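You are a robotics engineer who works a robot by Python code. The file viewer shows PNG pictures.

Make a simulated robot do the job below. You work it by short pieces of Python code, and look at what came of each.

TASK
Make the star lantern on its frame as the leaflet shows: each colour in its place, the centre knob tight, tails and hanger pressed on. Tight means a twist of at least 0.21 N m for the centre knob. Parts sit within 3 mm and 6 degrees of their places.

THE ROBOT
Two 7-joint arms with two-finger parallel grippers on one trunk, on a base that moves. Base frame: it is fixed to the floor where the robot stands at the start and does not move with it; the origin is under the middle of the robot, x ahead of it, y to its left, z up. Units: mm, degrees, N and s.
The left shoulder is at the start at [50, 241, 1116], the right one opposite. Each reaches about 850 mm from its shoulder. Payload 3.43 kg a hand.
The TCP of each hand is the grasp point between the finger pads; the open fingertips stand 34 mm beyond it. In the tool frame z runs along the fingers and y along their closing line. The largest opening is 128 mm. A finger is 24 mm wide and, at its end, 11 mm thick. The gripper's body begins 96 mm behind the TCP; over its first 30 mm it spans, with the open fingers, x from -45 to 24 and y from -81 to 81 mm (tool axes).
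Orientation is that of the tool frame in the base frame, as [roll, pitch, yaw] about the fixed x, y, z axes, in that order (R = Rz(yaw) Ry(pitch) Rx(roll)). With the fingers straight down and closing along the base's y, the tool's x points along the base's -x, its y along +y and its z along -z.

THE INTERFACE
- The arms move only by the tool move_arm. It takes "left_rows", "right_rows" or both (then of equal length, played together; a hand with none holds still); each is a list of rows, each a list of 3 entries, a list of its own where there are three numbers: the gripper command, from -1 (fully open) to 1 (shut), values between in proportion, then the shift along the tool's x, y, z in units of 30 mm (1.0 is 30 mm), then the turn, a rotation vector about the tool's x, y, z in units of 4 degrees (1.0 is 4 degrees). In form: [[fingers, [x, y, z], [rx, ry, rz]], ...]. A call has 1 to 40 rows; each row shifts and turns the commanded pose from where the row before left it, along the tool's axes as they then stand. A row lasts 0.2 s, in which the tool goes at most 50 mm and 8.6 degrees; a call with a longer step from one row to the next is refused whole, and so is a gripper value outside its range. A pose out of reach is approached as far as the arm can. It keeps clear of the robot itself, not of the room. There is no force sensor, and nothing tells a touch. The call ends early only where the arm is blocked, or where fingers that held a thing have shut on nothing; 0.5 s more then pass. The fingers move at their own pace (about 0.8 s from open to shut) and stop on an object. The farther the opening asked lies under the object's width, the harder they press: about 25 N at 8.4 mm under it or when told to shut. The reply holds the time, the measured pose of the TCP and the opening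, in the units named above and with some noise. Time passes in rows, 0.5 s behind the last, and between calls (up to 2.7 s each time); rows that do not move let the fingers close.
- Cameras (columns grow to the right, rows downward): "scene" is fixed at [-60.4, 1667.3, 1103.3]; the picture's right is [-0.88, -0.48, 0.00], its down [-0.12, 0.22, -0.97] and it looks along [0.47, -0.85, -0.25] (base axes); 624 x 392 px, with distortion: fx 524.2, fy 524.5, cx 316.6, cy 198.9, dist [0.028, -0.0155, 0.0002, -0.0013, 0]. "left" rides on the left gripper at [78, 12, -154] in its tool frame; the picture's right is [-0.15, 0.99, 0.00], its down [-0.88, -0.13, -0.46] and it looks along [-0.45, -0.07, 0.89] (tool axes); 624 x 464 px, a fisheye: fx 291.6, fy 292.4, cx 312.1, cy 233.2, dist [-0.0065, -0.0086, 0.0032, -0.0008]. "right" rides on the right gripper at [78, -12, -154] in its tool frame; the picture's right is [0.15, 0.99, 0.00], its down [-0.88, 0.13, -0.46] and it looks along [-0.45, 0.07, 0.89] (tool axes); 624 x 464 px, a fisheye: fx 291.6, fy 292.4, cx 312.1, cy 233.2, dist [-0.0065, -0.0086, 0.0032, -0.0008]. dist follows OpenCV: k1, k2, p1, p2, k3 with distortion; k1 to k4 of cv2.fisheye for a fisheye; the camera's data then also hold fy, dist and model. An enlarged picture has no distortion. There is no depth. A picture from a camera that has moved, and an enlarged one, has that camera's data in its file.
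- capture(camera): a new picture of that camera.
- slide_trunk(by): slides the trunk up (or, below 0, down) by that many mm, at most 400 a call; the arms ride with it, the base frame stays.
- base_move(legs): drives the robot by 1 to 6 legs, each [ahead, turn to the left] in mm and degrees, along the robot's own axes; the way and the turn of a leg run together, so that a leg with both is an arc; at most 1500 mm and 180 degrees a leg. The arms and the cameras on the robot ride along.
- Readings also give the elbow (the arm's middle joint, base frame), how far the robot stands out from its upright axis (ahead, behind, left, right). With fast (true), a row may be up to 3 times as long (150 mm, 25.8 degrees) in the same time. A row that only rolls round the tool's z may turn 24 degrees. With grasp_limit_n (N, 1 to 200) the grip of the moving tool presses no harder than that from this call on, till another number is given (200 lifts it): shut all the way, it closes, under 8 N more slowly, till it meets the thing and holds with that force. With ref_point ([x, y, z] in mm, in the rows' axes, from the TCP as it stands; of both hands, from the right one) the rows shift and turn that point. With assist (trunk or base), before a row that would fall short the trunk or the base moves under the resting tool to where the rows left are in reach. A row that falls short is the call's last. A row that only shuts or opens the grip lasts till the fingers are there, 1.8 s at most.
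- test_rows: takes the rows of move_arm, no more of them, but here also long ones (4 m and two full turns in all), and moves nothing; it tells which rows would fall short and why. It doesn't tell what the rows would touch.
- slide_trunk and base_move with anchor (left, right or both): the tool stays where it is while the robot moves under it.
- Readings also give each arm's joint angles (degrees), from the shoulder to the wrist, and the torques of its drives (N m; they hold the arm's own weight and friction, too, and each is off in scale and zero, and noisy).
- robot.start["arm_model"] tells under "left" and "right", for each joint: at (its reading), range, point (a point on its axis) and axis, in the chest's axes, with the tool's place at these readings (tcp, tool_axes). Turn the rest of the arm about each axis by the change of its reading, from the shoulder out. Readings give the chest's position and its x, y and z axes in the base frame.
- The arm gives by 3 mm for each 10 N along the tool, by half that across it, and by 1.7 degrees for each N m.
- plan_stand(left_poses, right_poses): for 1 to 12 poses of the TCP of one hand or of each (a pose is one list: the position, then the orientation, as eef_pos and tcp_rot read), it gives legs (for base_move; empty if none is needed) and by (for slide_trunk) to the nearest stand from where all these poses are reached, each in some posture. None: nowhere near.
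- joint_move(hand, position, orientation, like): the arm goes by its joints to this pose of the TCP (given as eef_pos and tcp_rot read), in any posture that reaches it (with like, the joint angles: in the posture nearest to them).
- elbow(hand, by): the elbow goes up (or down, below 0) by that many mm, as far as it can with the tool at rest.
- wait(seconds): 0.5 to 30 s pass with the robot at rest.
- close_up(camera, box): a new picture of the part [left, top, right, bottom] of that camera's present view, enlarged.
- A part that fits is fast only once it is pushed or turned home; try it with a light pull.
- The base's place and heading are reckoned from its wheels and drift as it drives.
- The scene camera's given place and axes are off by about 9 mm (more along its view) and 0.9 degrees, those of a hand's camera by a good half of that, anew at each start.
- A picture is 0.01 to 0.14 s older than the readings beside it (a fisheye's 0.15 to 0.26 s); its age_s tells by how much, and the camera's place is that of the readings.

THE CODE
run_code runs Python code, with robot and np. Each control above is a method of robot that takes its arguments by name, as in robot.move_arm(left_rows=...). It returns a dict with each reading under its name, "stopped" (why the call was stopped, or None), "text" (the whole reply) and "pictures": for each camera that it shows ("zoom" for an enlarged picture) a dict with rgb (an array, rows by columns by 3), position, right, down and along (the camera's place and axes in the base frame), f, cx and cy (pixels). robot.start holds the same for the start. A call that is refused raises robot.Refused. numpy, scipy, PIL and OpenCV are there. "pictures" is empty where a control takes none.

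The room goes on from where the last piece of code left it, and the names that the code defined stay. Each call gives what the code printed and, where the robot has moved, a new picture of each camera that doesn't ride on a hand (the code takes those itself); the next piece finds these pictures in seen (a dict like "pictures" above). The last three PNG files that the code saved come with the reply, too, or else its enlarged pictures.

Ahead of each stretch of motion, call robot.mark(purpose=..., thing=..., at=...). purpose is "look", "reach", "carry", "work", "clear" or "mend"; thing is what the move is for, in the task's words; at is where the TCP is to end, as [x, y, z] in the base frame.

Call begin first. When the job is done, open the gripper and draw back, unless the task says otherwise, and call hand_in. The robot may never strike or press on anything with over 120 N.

Request:
begin()

```text
The code runs in /workdir/runs/start0.
time: 0.0
left_eef_pos: [339.4, 463.3, 1059.6]
left_tcp_rot: [179.9, 0.0, -180.0]
left_finger_gap: 127.9
left_joint angles: [8.8, 112.4, 6.9, 103.9, 115.8, -99.5, 15.7]
left_joint torques: [4.08, 9.33, 5.95, -2.84, -0.05, 0.04, -0.19]
left_elbow: [51.4, 527.6, 1235.9]
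right_eef_pos: [371.8, 10.8, 1008.5]
right_tcp_rot: [180.0, 0.1, -180.0]
right_finger_gap: 127.9
right_joint angles: [95.2, 9.5, -71.9, 98.3, -81.9, 107.9, -89.1]
right_joint torques: [10.77, 1.89, 6.18, -1.37, 0.08, 0.02, 0.16]
right_elbow: [360.0, -273.3, 1151.0]
trunk travel left (down, up): [-287.0, 114.0]
robot x, y, heading: [-3.0, -2.8, 0.0]
stands out: [423.0, 280.0, 593.0, 330.0]
chest position: [-0.7, 0.0, 1115.9]
chest axes: [[1.0, 0.0, 0.0], [0.0, 1.0, 0.0], [0.0, 0.0, 1.0]]
at 0 s; pictures: scene
```

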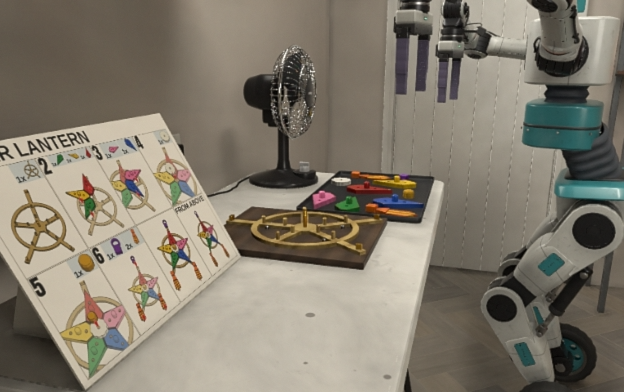

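```python
from PIL import Image
import cv2, json
def save(p,name,scale=1):
    im=Image.fromarray(np.asarray(p['rgb']).astype(np.uint8))
    if scale!=1: im=im.resize((int(im.width*scale),int(im.height*scale)),Image.LANCZOS)
    im.save(name)
print(robot.start.keys())
print(robot.start['arm_model'])
r=robot.close_up(camera='scene',box=[0,110,250,392]); z=r['pictures']['zoom']; print({k:v for k,v in z.items() if k!='rgb'}, z['rgb'].shape); save(z,'a.png')
L0=robot.capture(camera='left')['pictures']['left']; R0=robot.capture(camera='right')['pictures']['right']
print({k:v for k,v in L0.items() if k!='rgb'})
save(L0,'l.png',2); save(R0,'r.png',2)
```

```text
dict_keys(['stopped', 'text', 'time', 'left_eef_pos', 'left_tcp_rot', 'left_finger_gap', 'left_joint angles', 'left_joint torques', 'left_elbow', 'right_eef_pos', 'right_tcp_rot', 'right_finger_gap', 'right_joint angles', 'right_joint torques', 'right_elbow', 'trunk travel left (down, up)', 'robot x, y, heading', 'stands out', 'chest position', 'chest axes', 'pictures', 'arm_model'])
{'left': {'at': [8.82, 112.4, 6.93, 103.9, 115.79, -99.46, 15.71], 'range': [[-66.0, 170.0], [-23.0, 147.0], [-147.0, 147.0], [2.0, 144.0], [-164.0, 164.0], [-115.0, 115.0], [-172.0, 172.0]], 'point': [[50.0, 176.7, 0.0], [50.0, 241.1, 0.0], [44.6, 327.1, 35.0], [51.2, 526.8, 122.0], [145.8, 518.9, 146.3], [339.6, 464.5, 179.8], [339.5, 464.5, 124.8]], 'axis': [[0.0, -1.0, 0.0], [0.9882, 0.0, 0.1533], [0.0584, -0.9245, -0.3766], [0.26, 0.3783, -0.8884], [-0.9496, 0.2668, -0.1643], [-0.2706, -0.9627, 0.0005], [0.0002, 0.0005, 1.0]], 'slides': [False, False, False, False, False, False, False], 'tcp': [339.5, 464.4, -56.2], 'tool_axes': [[-1.0, -0.0002, 0.0002], [-0.0002, 1.0, -0.0005], [-0.0002, -0.0005, -1.0]]}, 'right': {'at': [95.16, 9.55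, -71.92, 98.34, -81.86, 107.87, -89.12], 'range': [[-66.0, 170.0], [-23.0, 147.0], [-147.0, 147.0], [2.0, 144.0], [-164.0, 164.0], [-115.0, 115.0], [-172.0, 172.0]], 'point': [[50.0, -176.8, 0.0], [50.0, -241.2, 0.0], [141.3, -256.6, 8.3], [357.0, -273.8, 34.0], [375.5, -183.0, 66.1], [372.5, 11.1, 128.7], [372.5, 11.1, 73.7]], 'axis': [[0.0, -1.0, 0.0], [0.09, 0.0, -0.9959], [0.9821, -0.1659, 0.0887], [-0.1368, -0.306, 0.9422], [-0.0147, 0.9516, 0.3069], [-0.9999, -0.0154, 0.0], [0.0, 0.0001, -1.0]], 'slides': [False, False, False, False, False, False, False], 'tcp': [372.4, 11.1, -107.3], 'tool_axes': [[-1.0, 0.0, 0.0], [0.0, 1.0, 0.0001], [0.0, 0.0001, -1.0]]}}
{'position': array([ -60.4, 1667.3, 1103.3]), 'right': array([-0.8766, -0.4812,  0.    ]), 'down': array([-0.1217,  0.2217, -0.9675]), 'along': array([ 0.4656, -0.8481, -0.2528]), 'f': 724.8, 'cx': 440.7, 'cy': 122.5, 'age_s': 0.05} (388, 624, 3)
{'position': array([ 262.3,  475.9, 1214.3]), 'right': array([ 0.146 ,  0.9892, -0.0014]), 'down': array([ 0.8807, -0.1293,  0.4555]), 'along': array([ 0.4505, -0.0678, -0.8902]), 'f': 291.6, 'cx': 312.1, 'cy': 233.2, 'fy': 292.4, 'dist': array([-0.0065, -0.0086,  0.0032, -0.0008]), 'model': 'fisheye', 'age_s': 0.186}
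at 0 s; pictures: a.png, l.png, r.png
```

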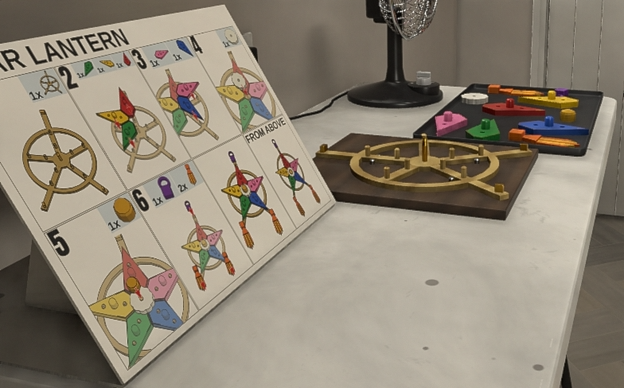

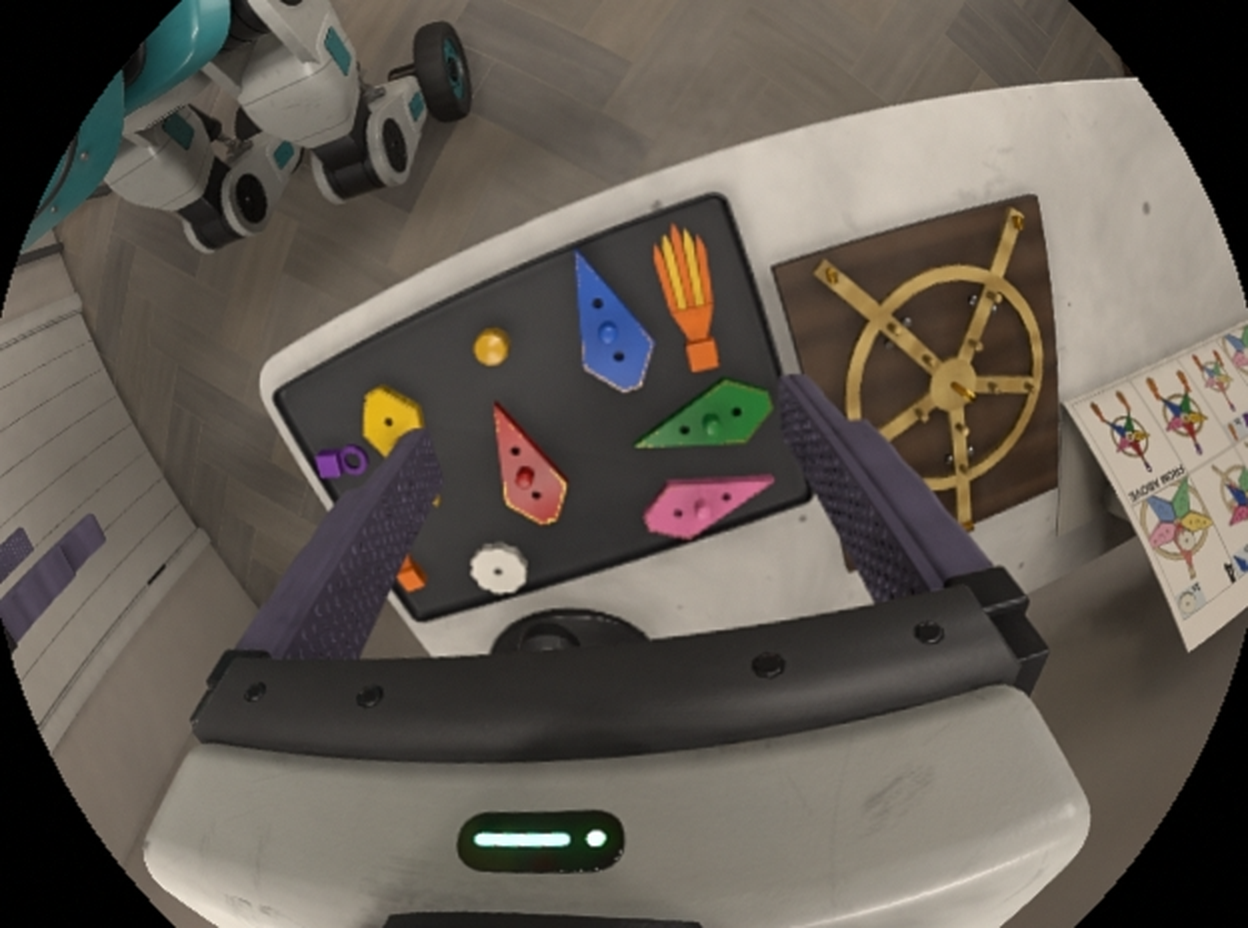

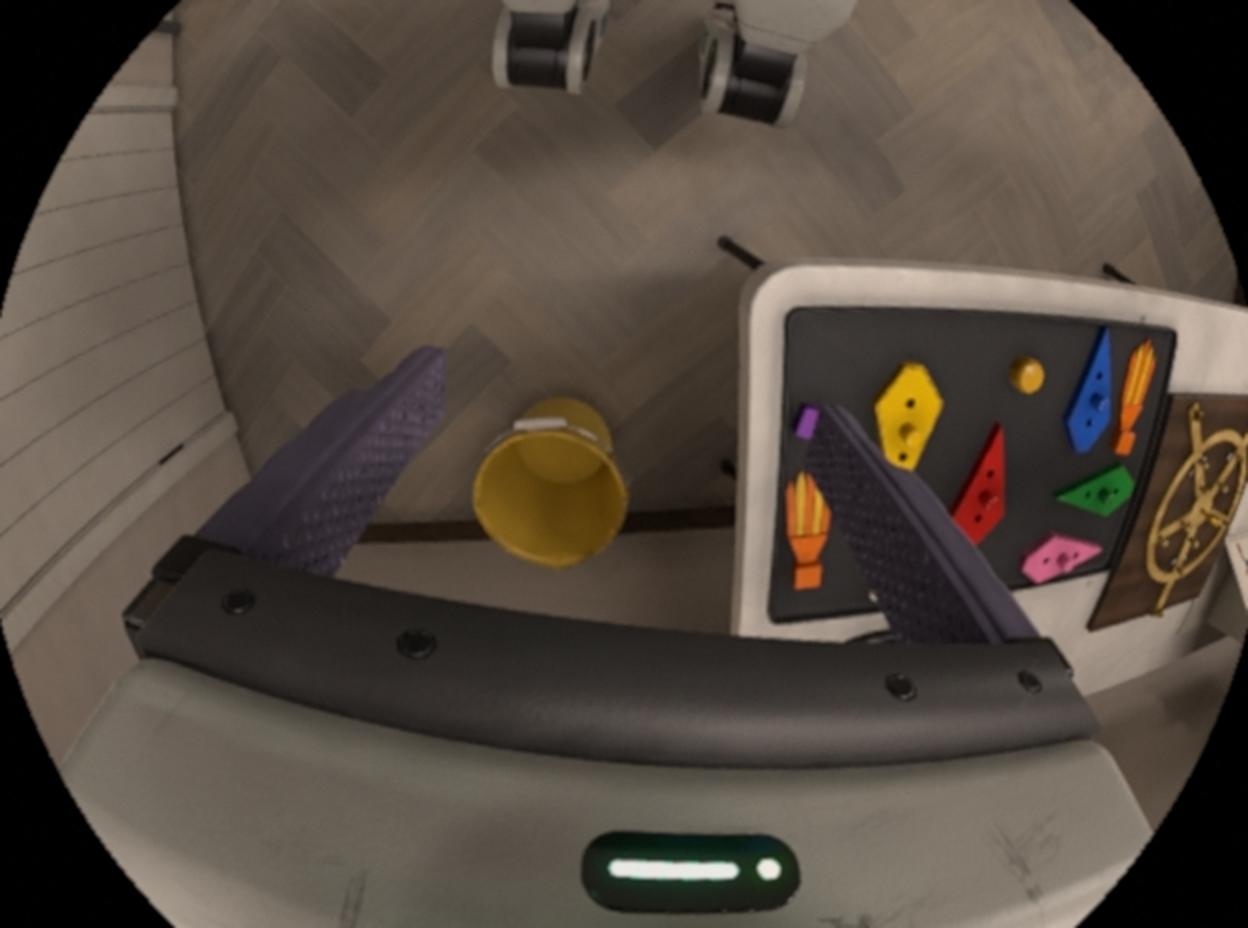

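```python
def zoom(cam,box,name=None,scale=2):
    z=robot.close_up(camera=cam,box=box)['pictures']['zoom']
    if name: save(z,name,scale)
    return z
zoom('scene',[0,130,130,270],'a.png'); zoom('scene',[90,115,220,235],'b.png'); zoom('scene',[10,235,160,392],'c.png')
```

```text
at 0 s; pictures: a.png, b.png, c.png
```

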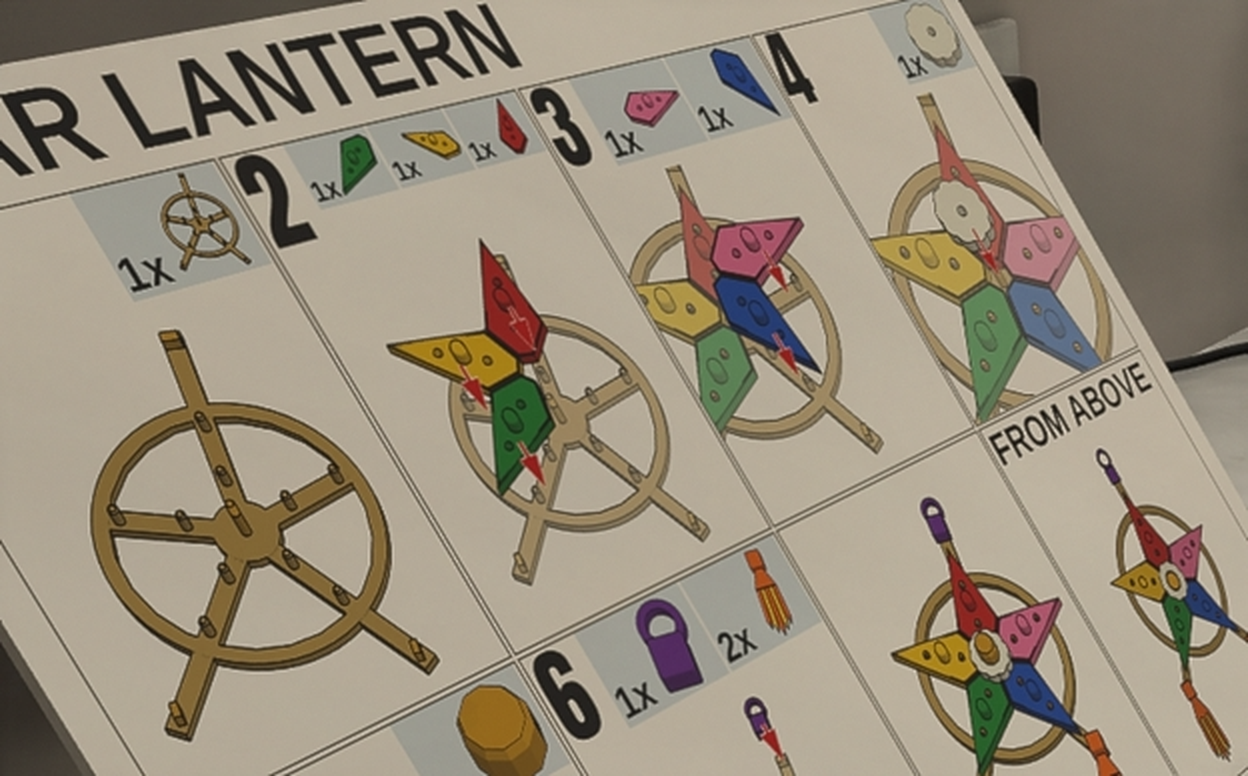

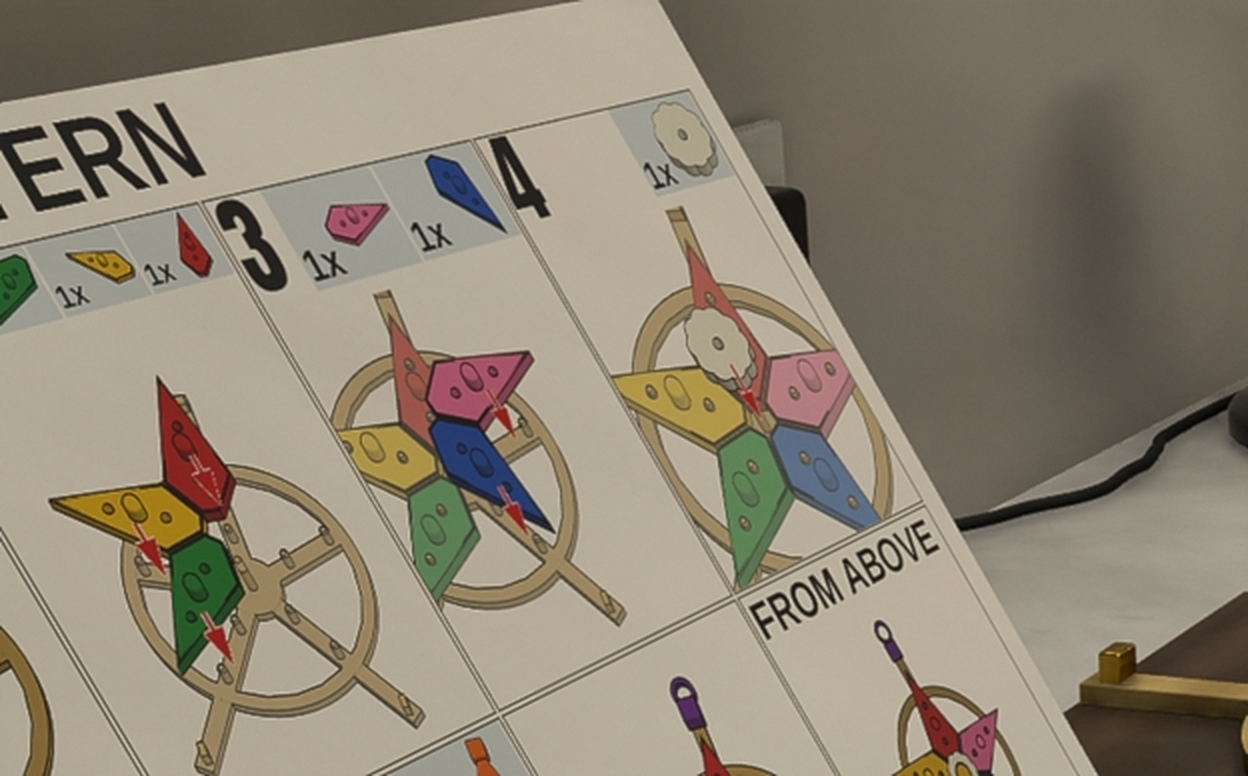

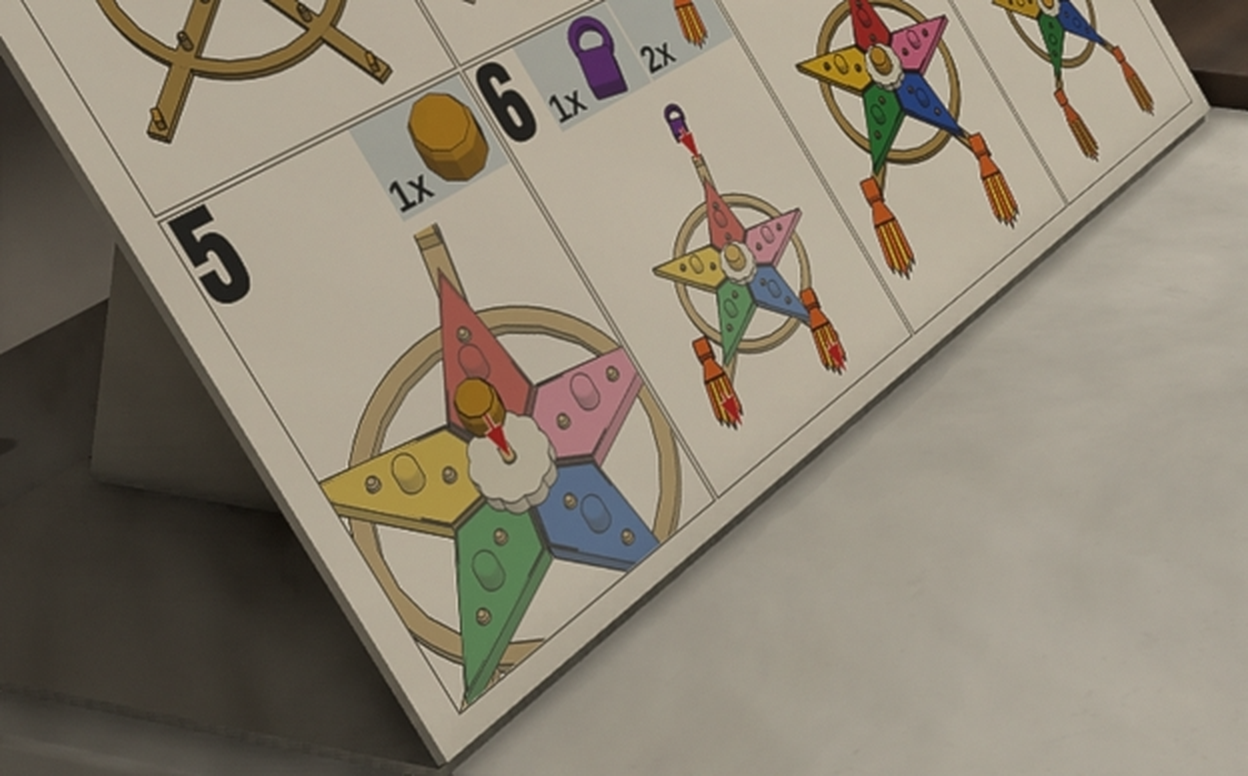

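```python
zoom('scene',[85,220,185,335],'a.png'); zoom('scene',[145,190,245,300],'b.png'); zoom('scene',[215,190,395,280],'c.png')
```

```text
at 0 s; pictures: a.png, b.png, c.png
```

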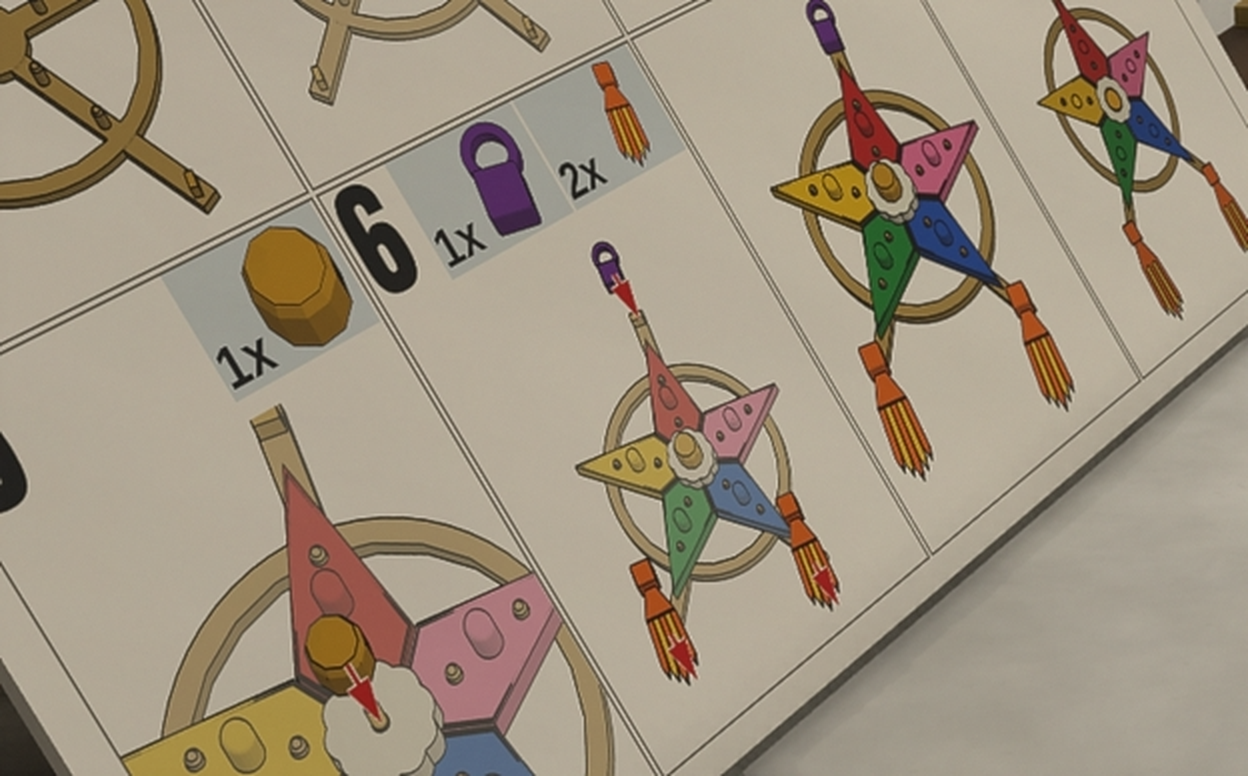

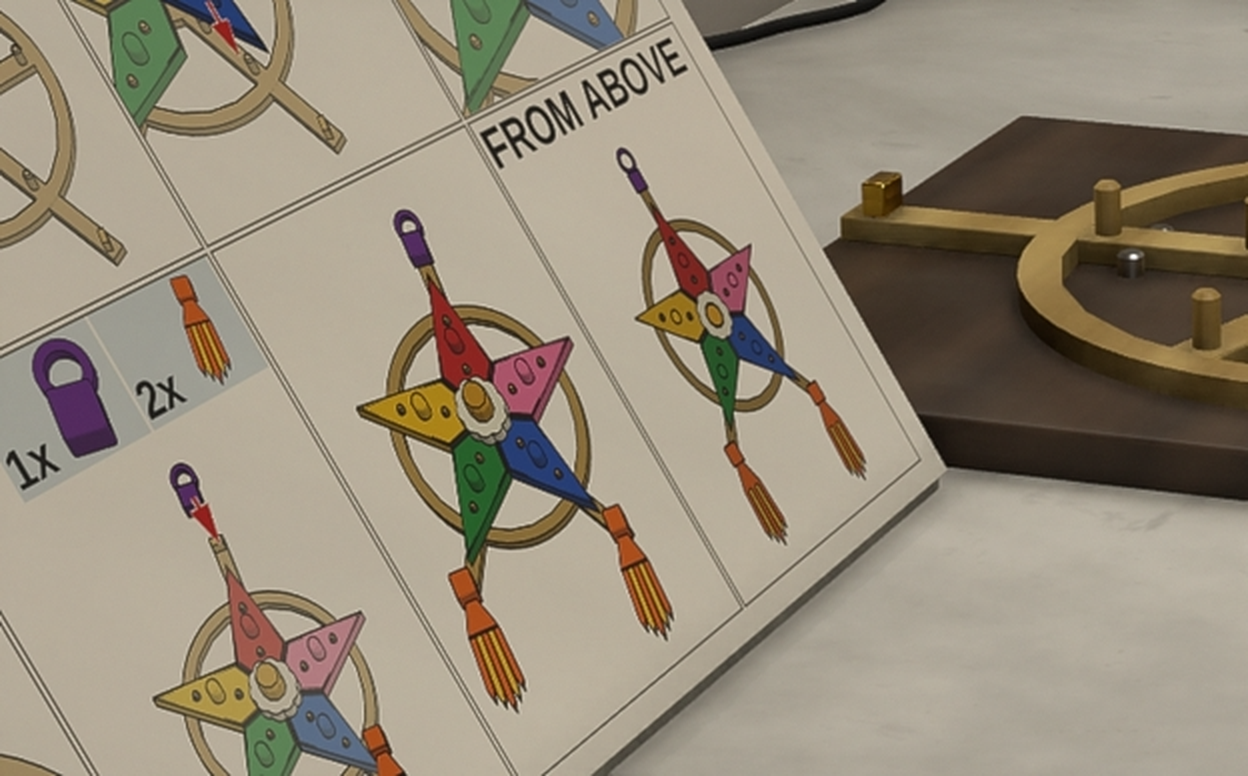

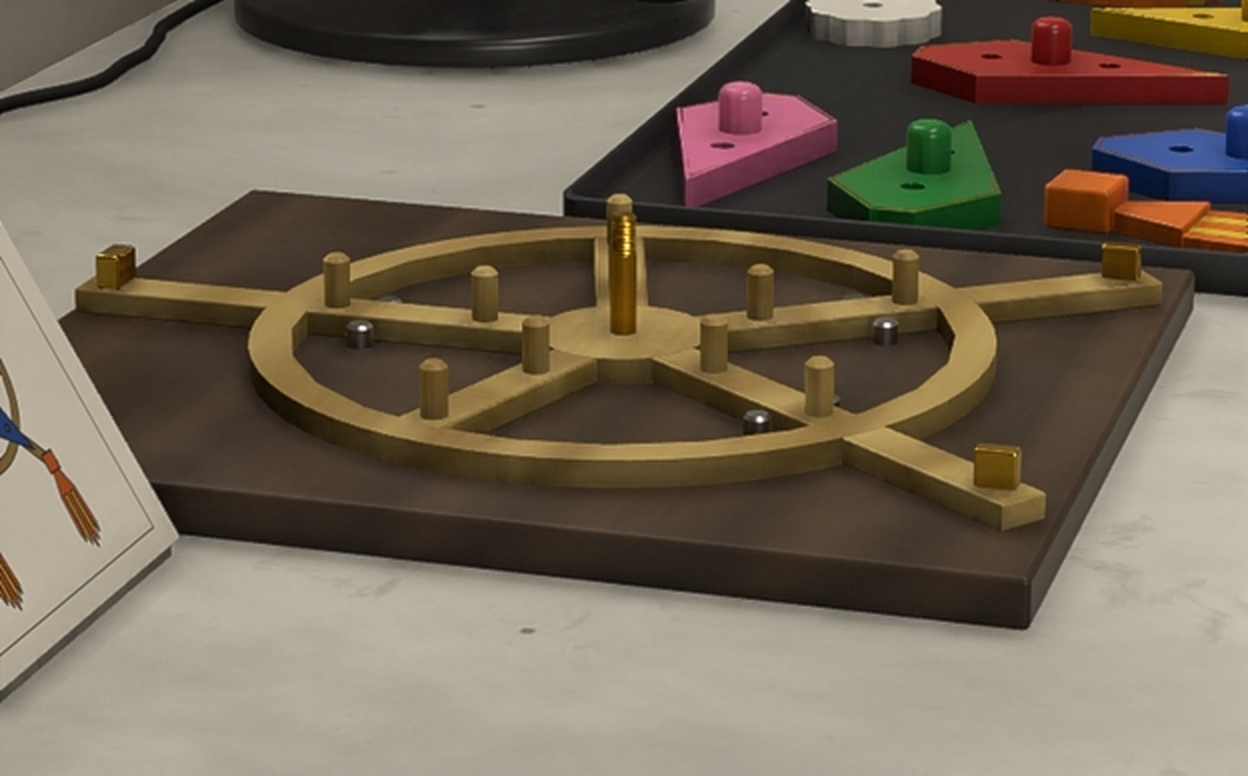

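```python
Zf=zoom('left',[375,85,555,290],'a.png'); Zt1=zoom('left',[260,95,410,280],'b.png'); Zt2=zoom('left',[135,150,300,315],'c.png')
for z in (Zf,Zt1,Zt2): print({k:v for k,v in z.items() if k!='rgb'}, z['rgb'].shape)
```

```text
{'position': array([ 262.3,  475.9, 1214.3]), 'right': array([ 0.146 ,  0.9892, -0.0014]), 'down': array([ 0.8807, -0.1293,  0.4555]), 'along': array([ 0.4505, -0.0678, -0.8902]), 'f': 582.0, 'cx': -128.9, 'cy': 463.7, 'age_s': 0.186} (624, 624, 3)
{'position': array([ 262.3,  475.9, 1214.3]), 'right': array([ 0.146 ,  0.9892, -0.0014]), 'down': array([ 0.8807, -0.1293,  0.4555]), 'along': array([ 0.4505, -0.0678, -0.8902]), 'f': 886.1, 'cx': 230.1, 'cy': 474.9, 'age_s': 0.186} (624, 624, 3)
{'position': array([ 262.3,  475.9, 1214.3]), 'right': array([ 0.146 ,  0.9892, -0.0014]), 'down': array([ 0.8807, -0.1293,  0.4555]), 'along': array([ 0.4505, -0.0678, -0.8902]), 'f': 915.6, 'cx': 661.7, 'cy': 314.5, 'age_s': 0.186} (624, 624, 3)
at 0 s; pictures: a.png, b.png, c.png
```

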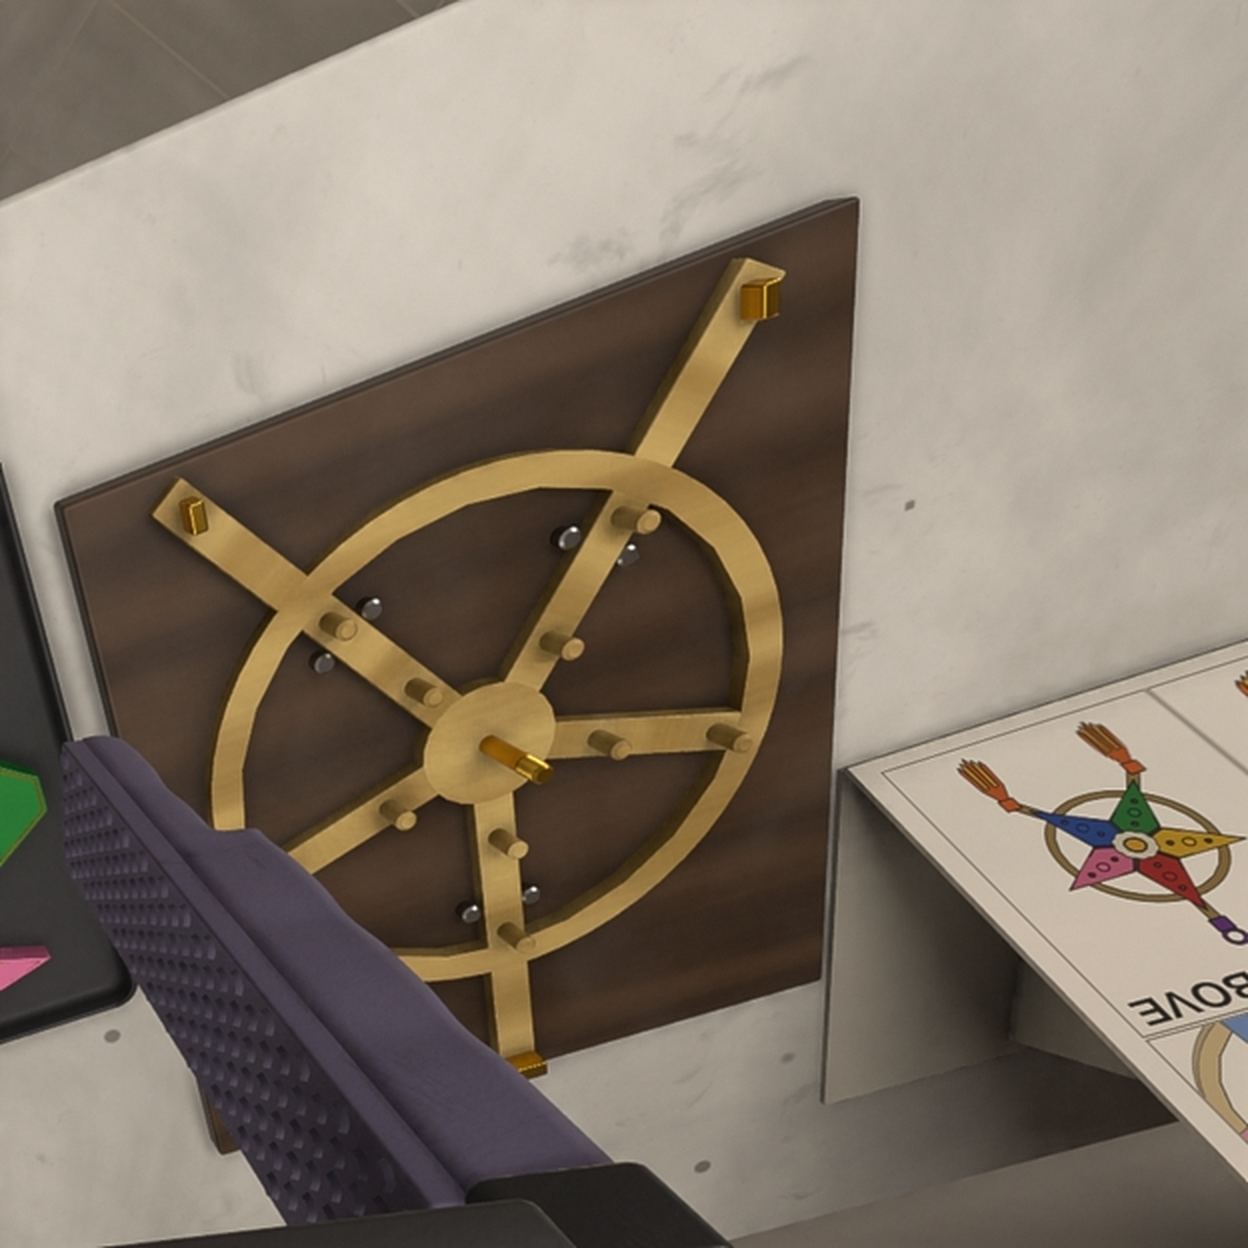

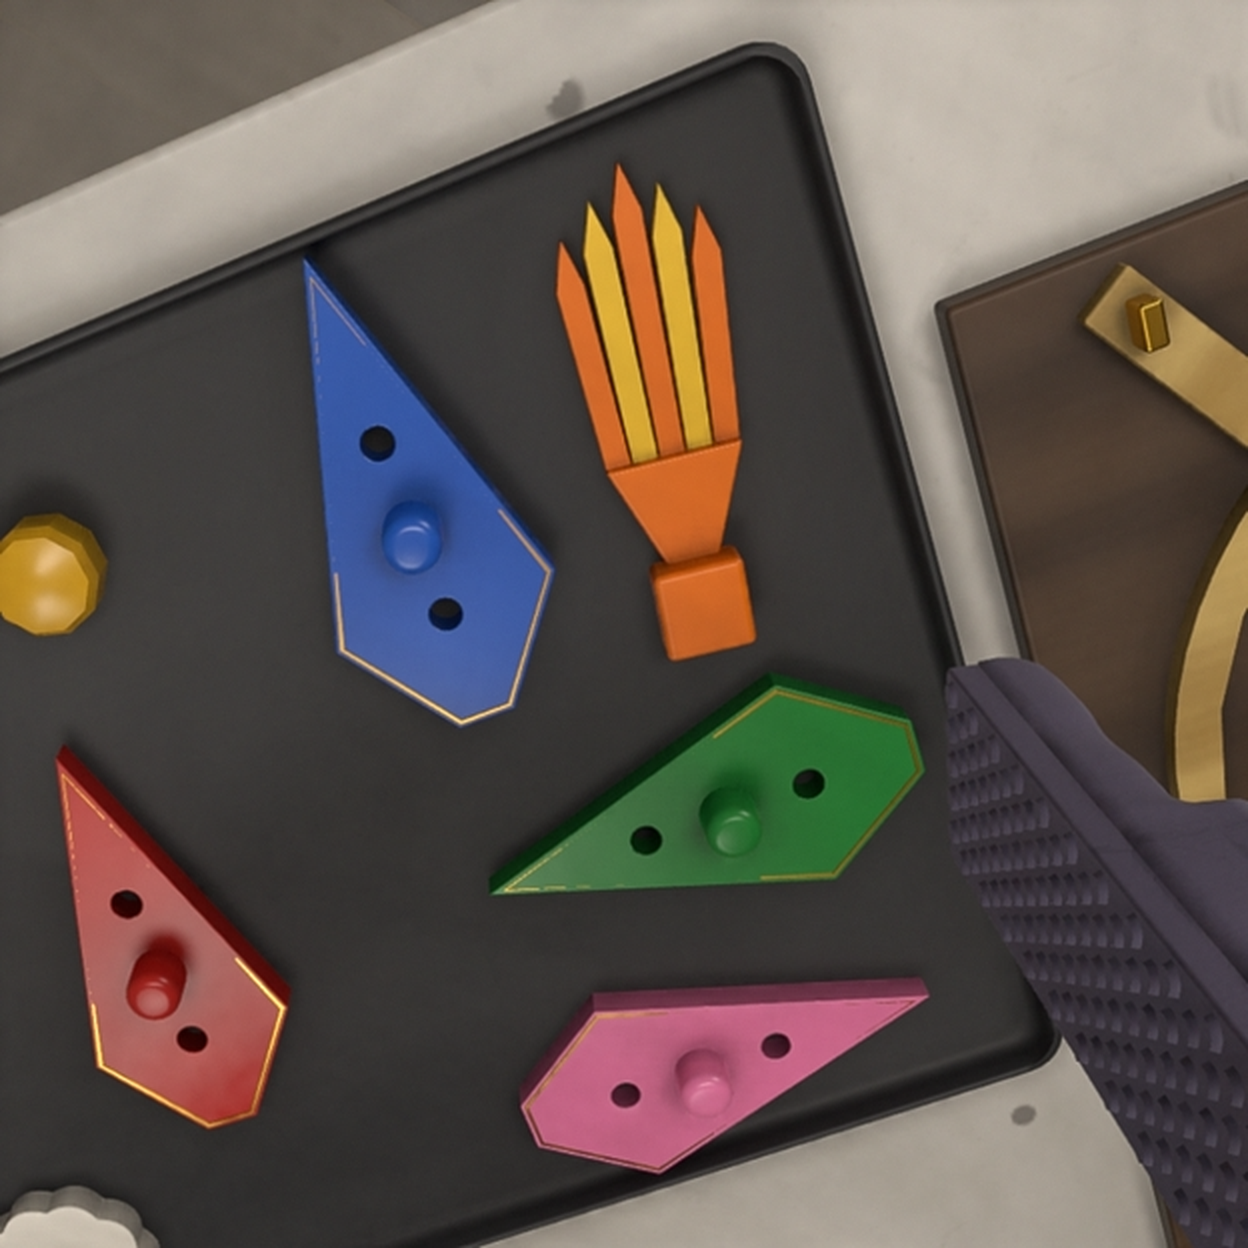

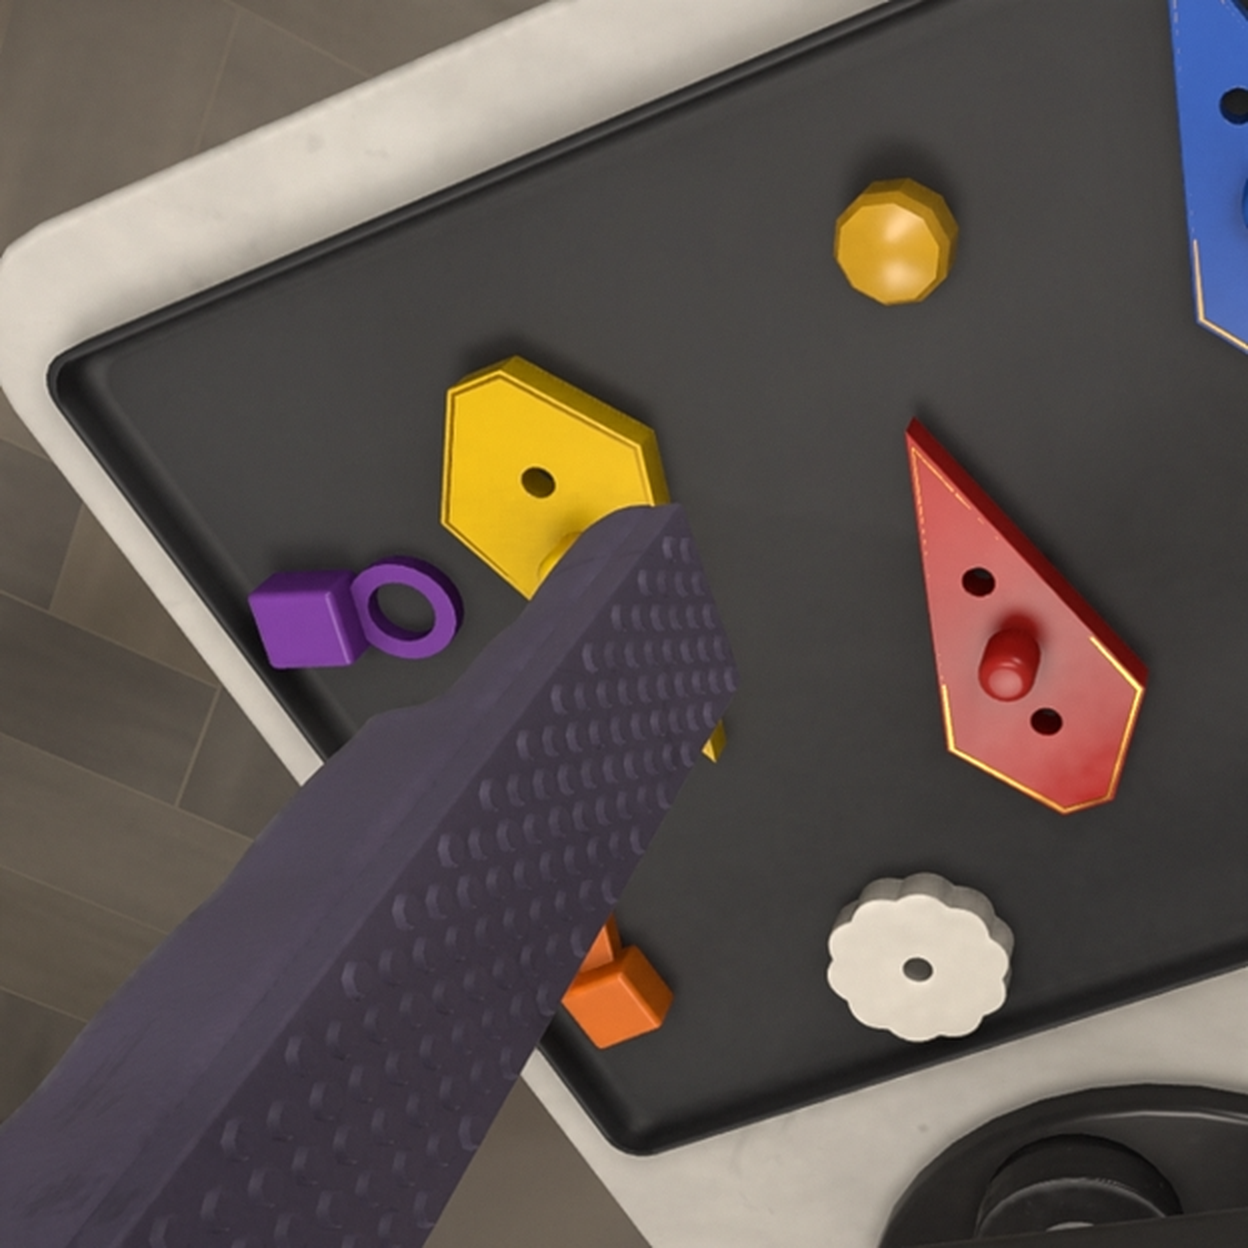

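```python
St1=zoom('scene',[295,160,440,230],'a.png'); St2=zoom('scene',[345,165,425,205],'b.png'); Rt=zoom('right',[380,145,600,320],'c.png')
Sf=zoom('scene',[215,190,395,280])
for z in (St1,St2,Rt): print({k:v for k,v in z.items() if k!='rgb'}, z['rgb'].shape)
```

```text
{'position': array([ -60.4, 1667.3, 1103.3]), 'right': array([-0.8766, -0.4812,  0.    ]), 'down': array([-0.1217,  0.2217, -0.9675]), 'along': array([ 0.4656, -0.8481, -0.2528]), 'f': 2256.0, 'cx': 93.0, 'cy': 210.9, 'age_s': 0.05} (388, 624, 3)
{'position': array([ -60.4, 1667.3, 1103.3]), 'right': array([-0.8766, -0.4812,  0.    ]), 'down': array([-0.1217,  0.2217, -0.9675]), 'along': array([ 0.4656, -0.8481, -0.2528]), 'f': 4091.9, 'cx': -221.6, 'cy': 302.7, 'age_s': 0.05} (388, 624, 3)
{'position': array([2.9560e+02, 4.0000e-01, 1.1632e+03]), 'right': array([-1.468e-01,  9.891e-01, -6.000e-04]), 'down': array([0.8807, 0.131 , 0.4552]), 'along': array([ 0.4504,  0.0663, -0.8904]), 'f': 439.4, 'cx': -104.3, 'cy': 313.8, 'age_s': 0.203} (624, 624, 3)
at 0 s; pictures: a.png, b.png, c.png
```

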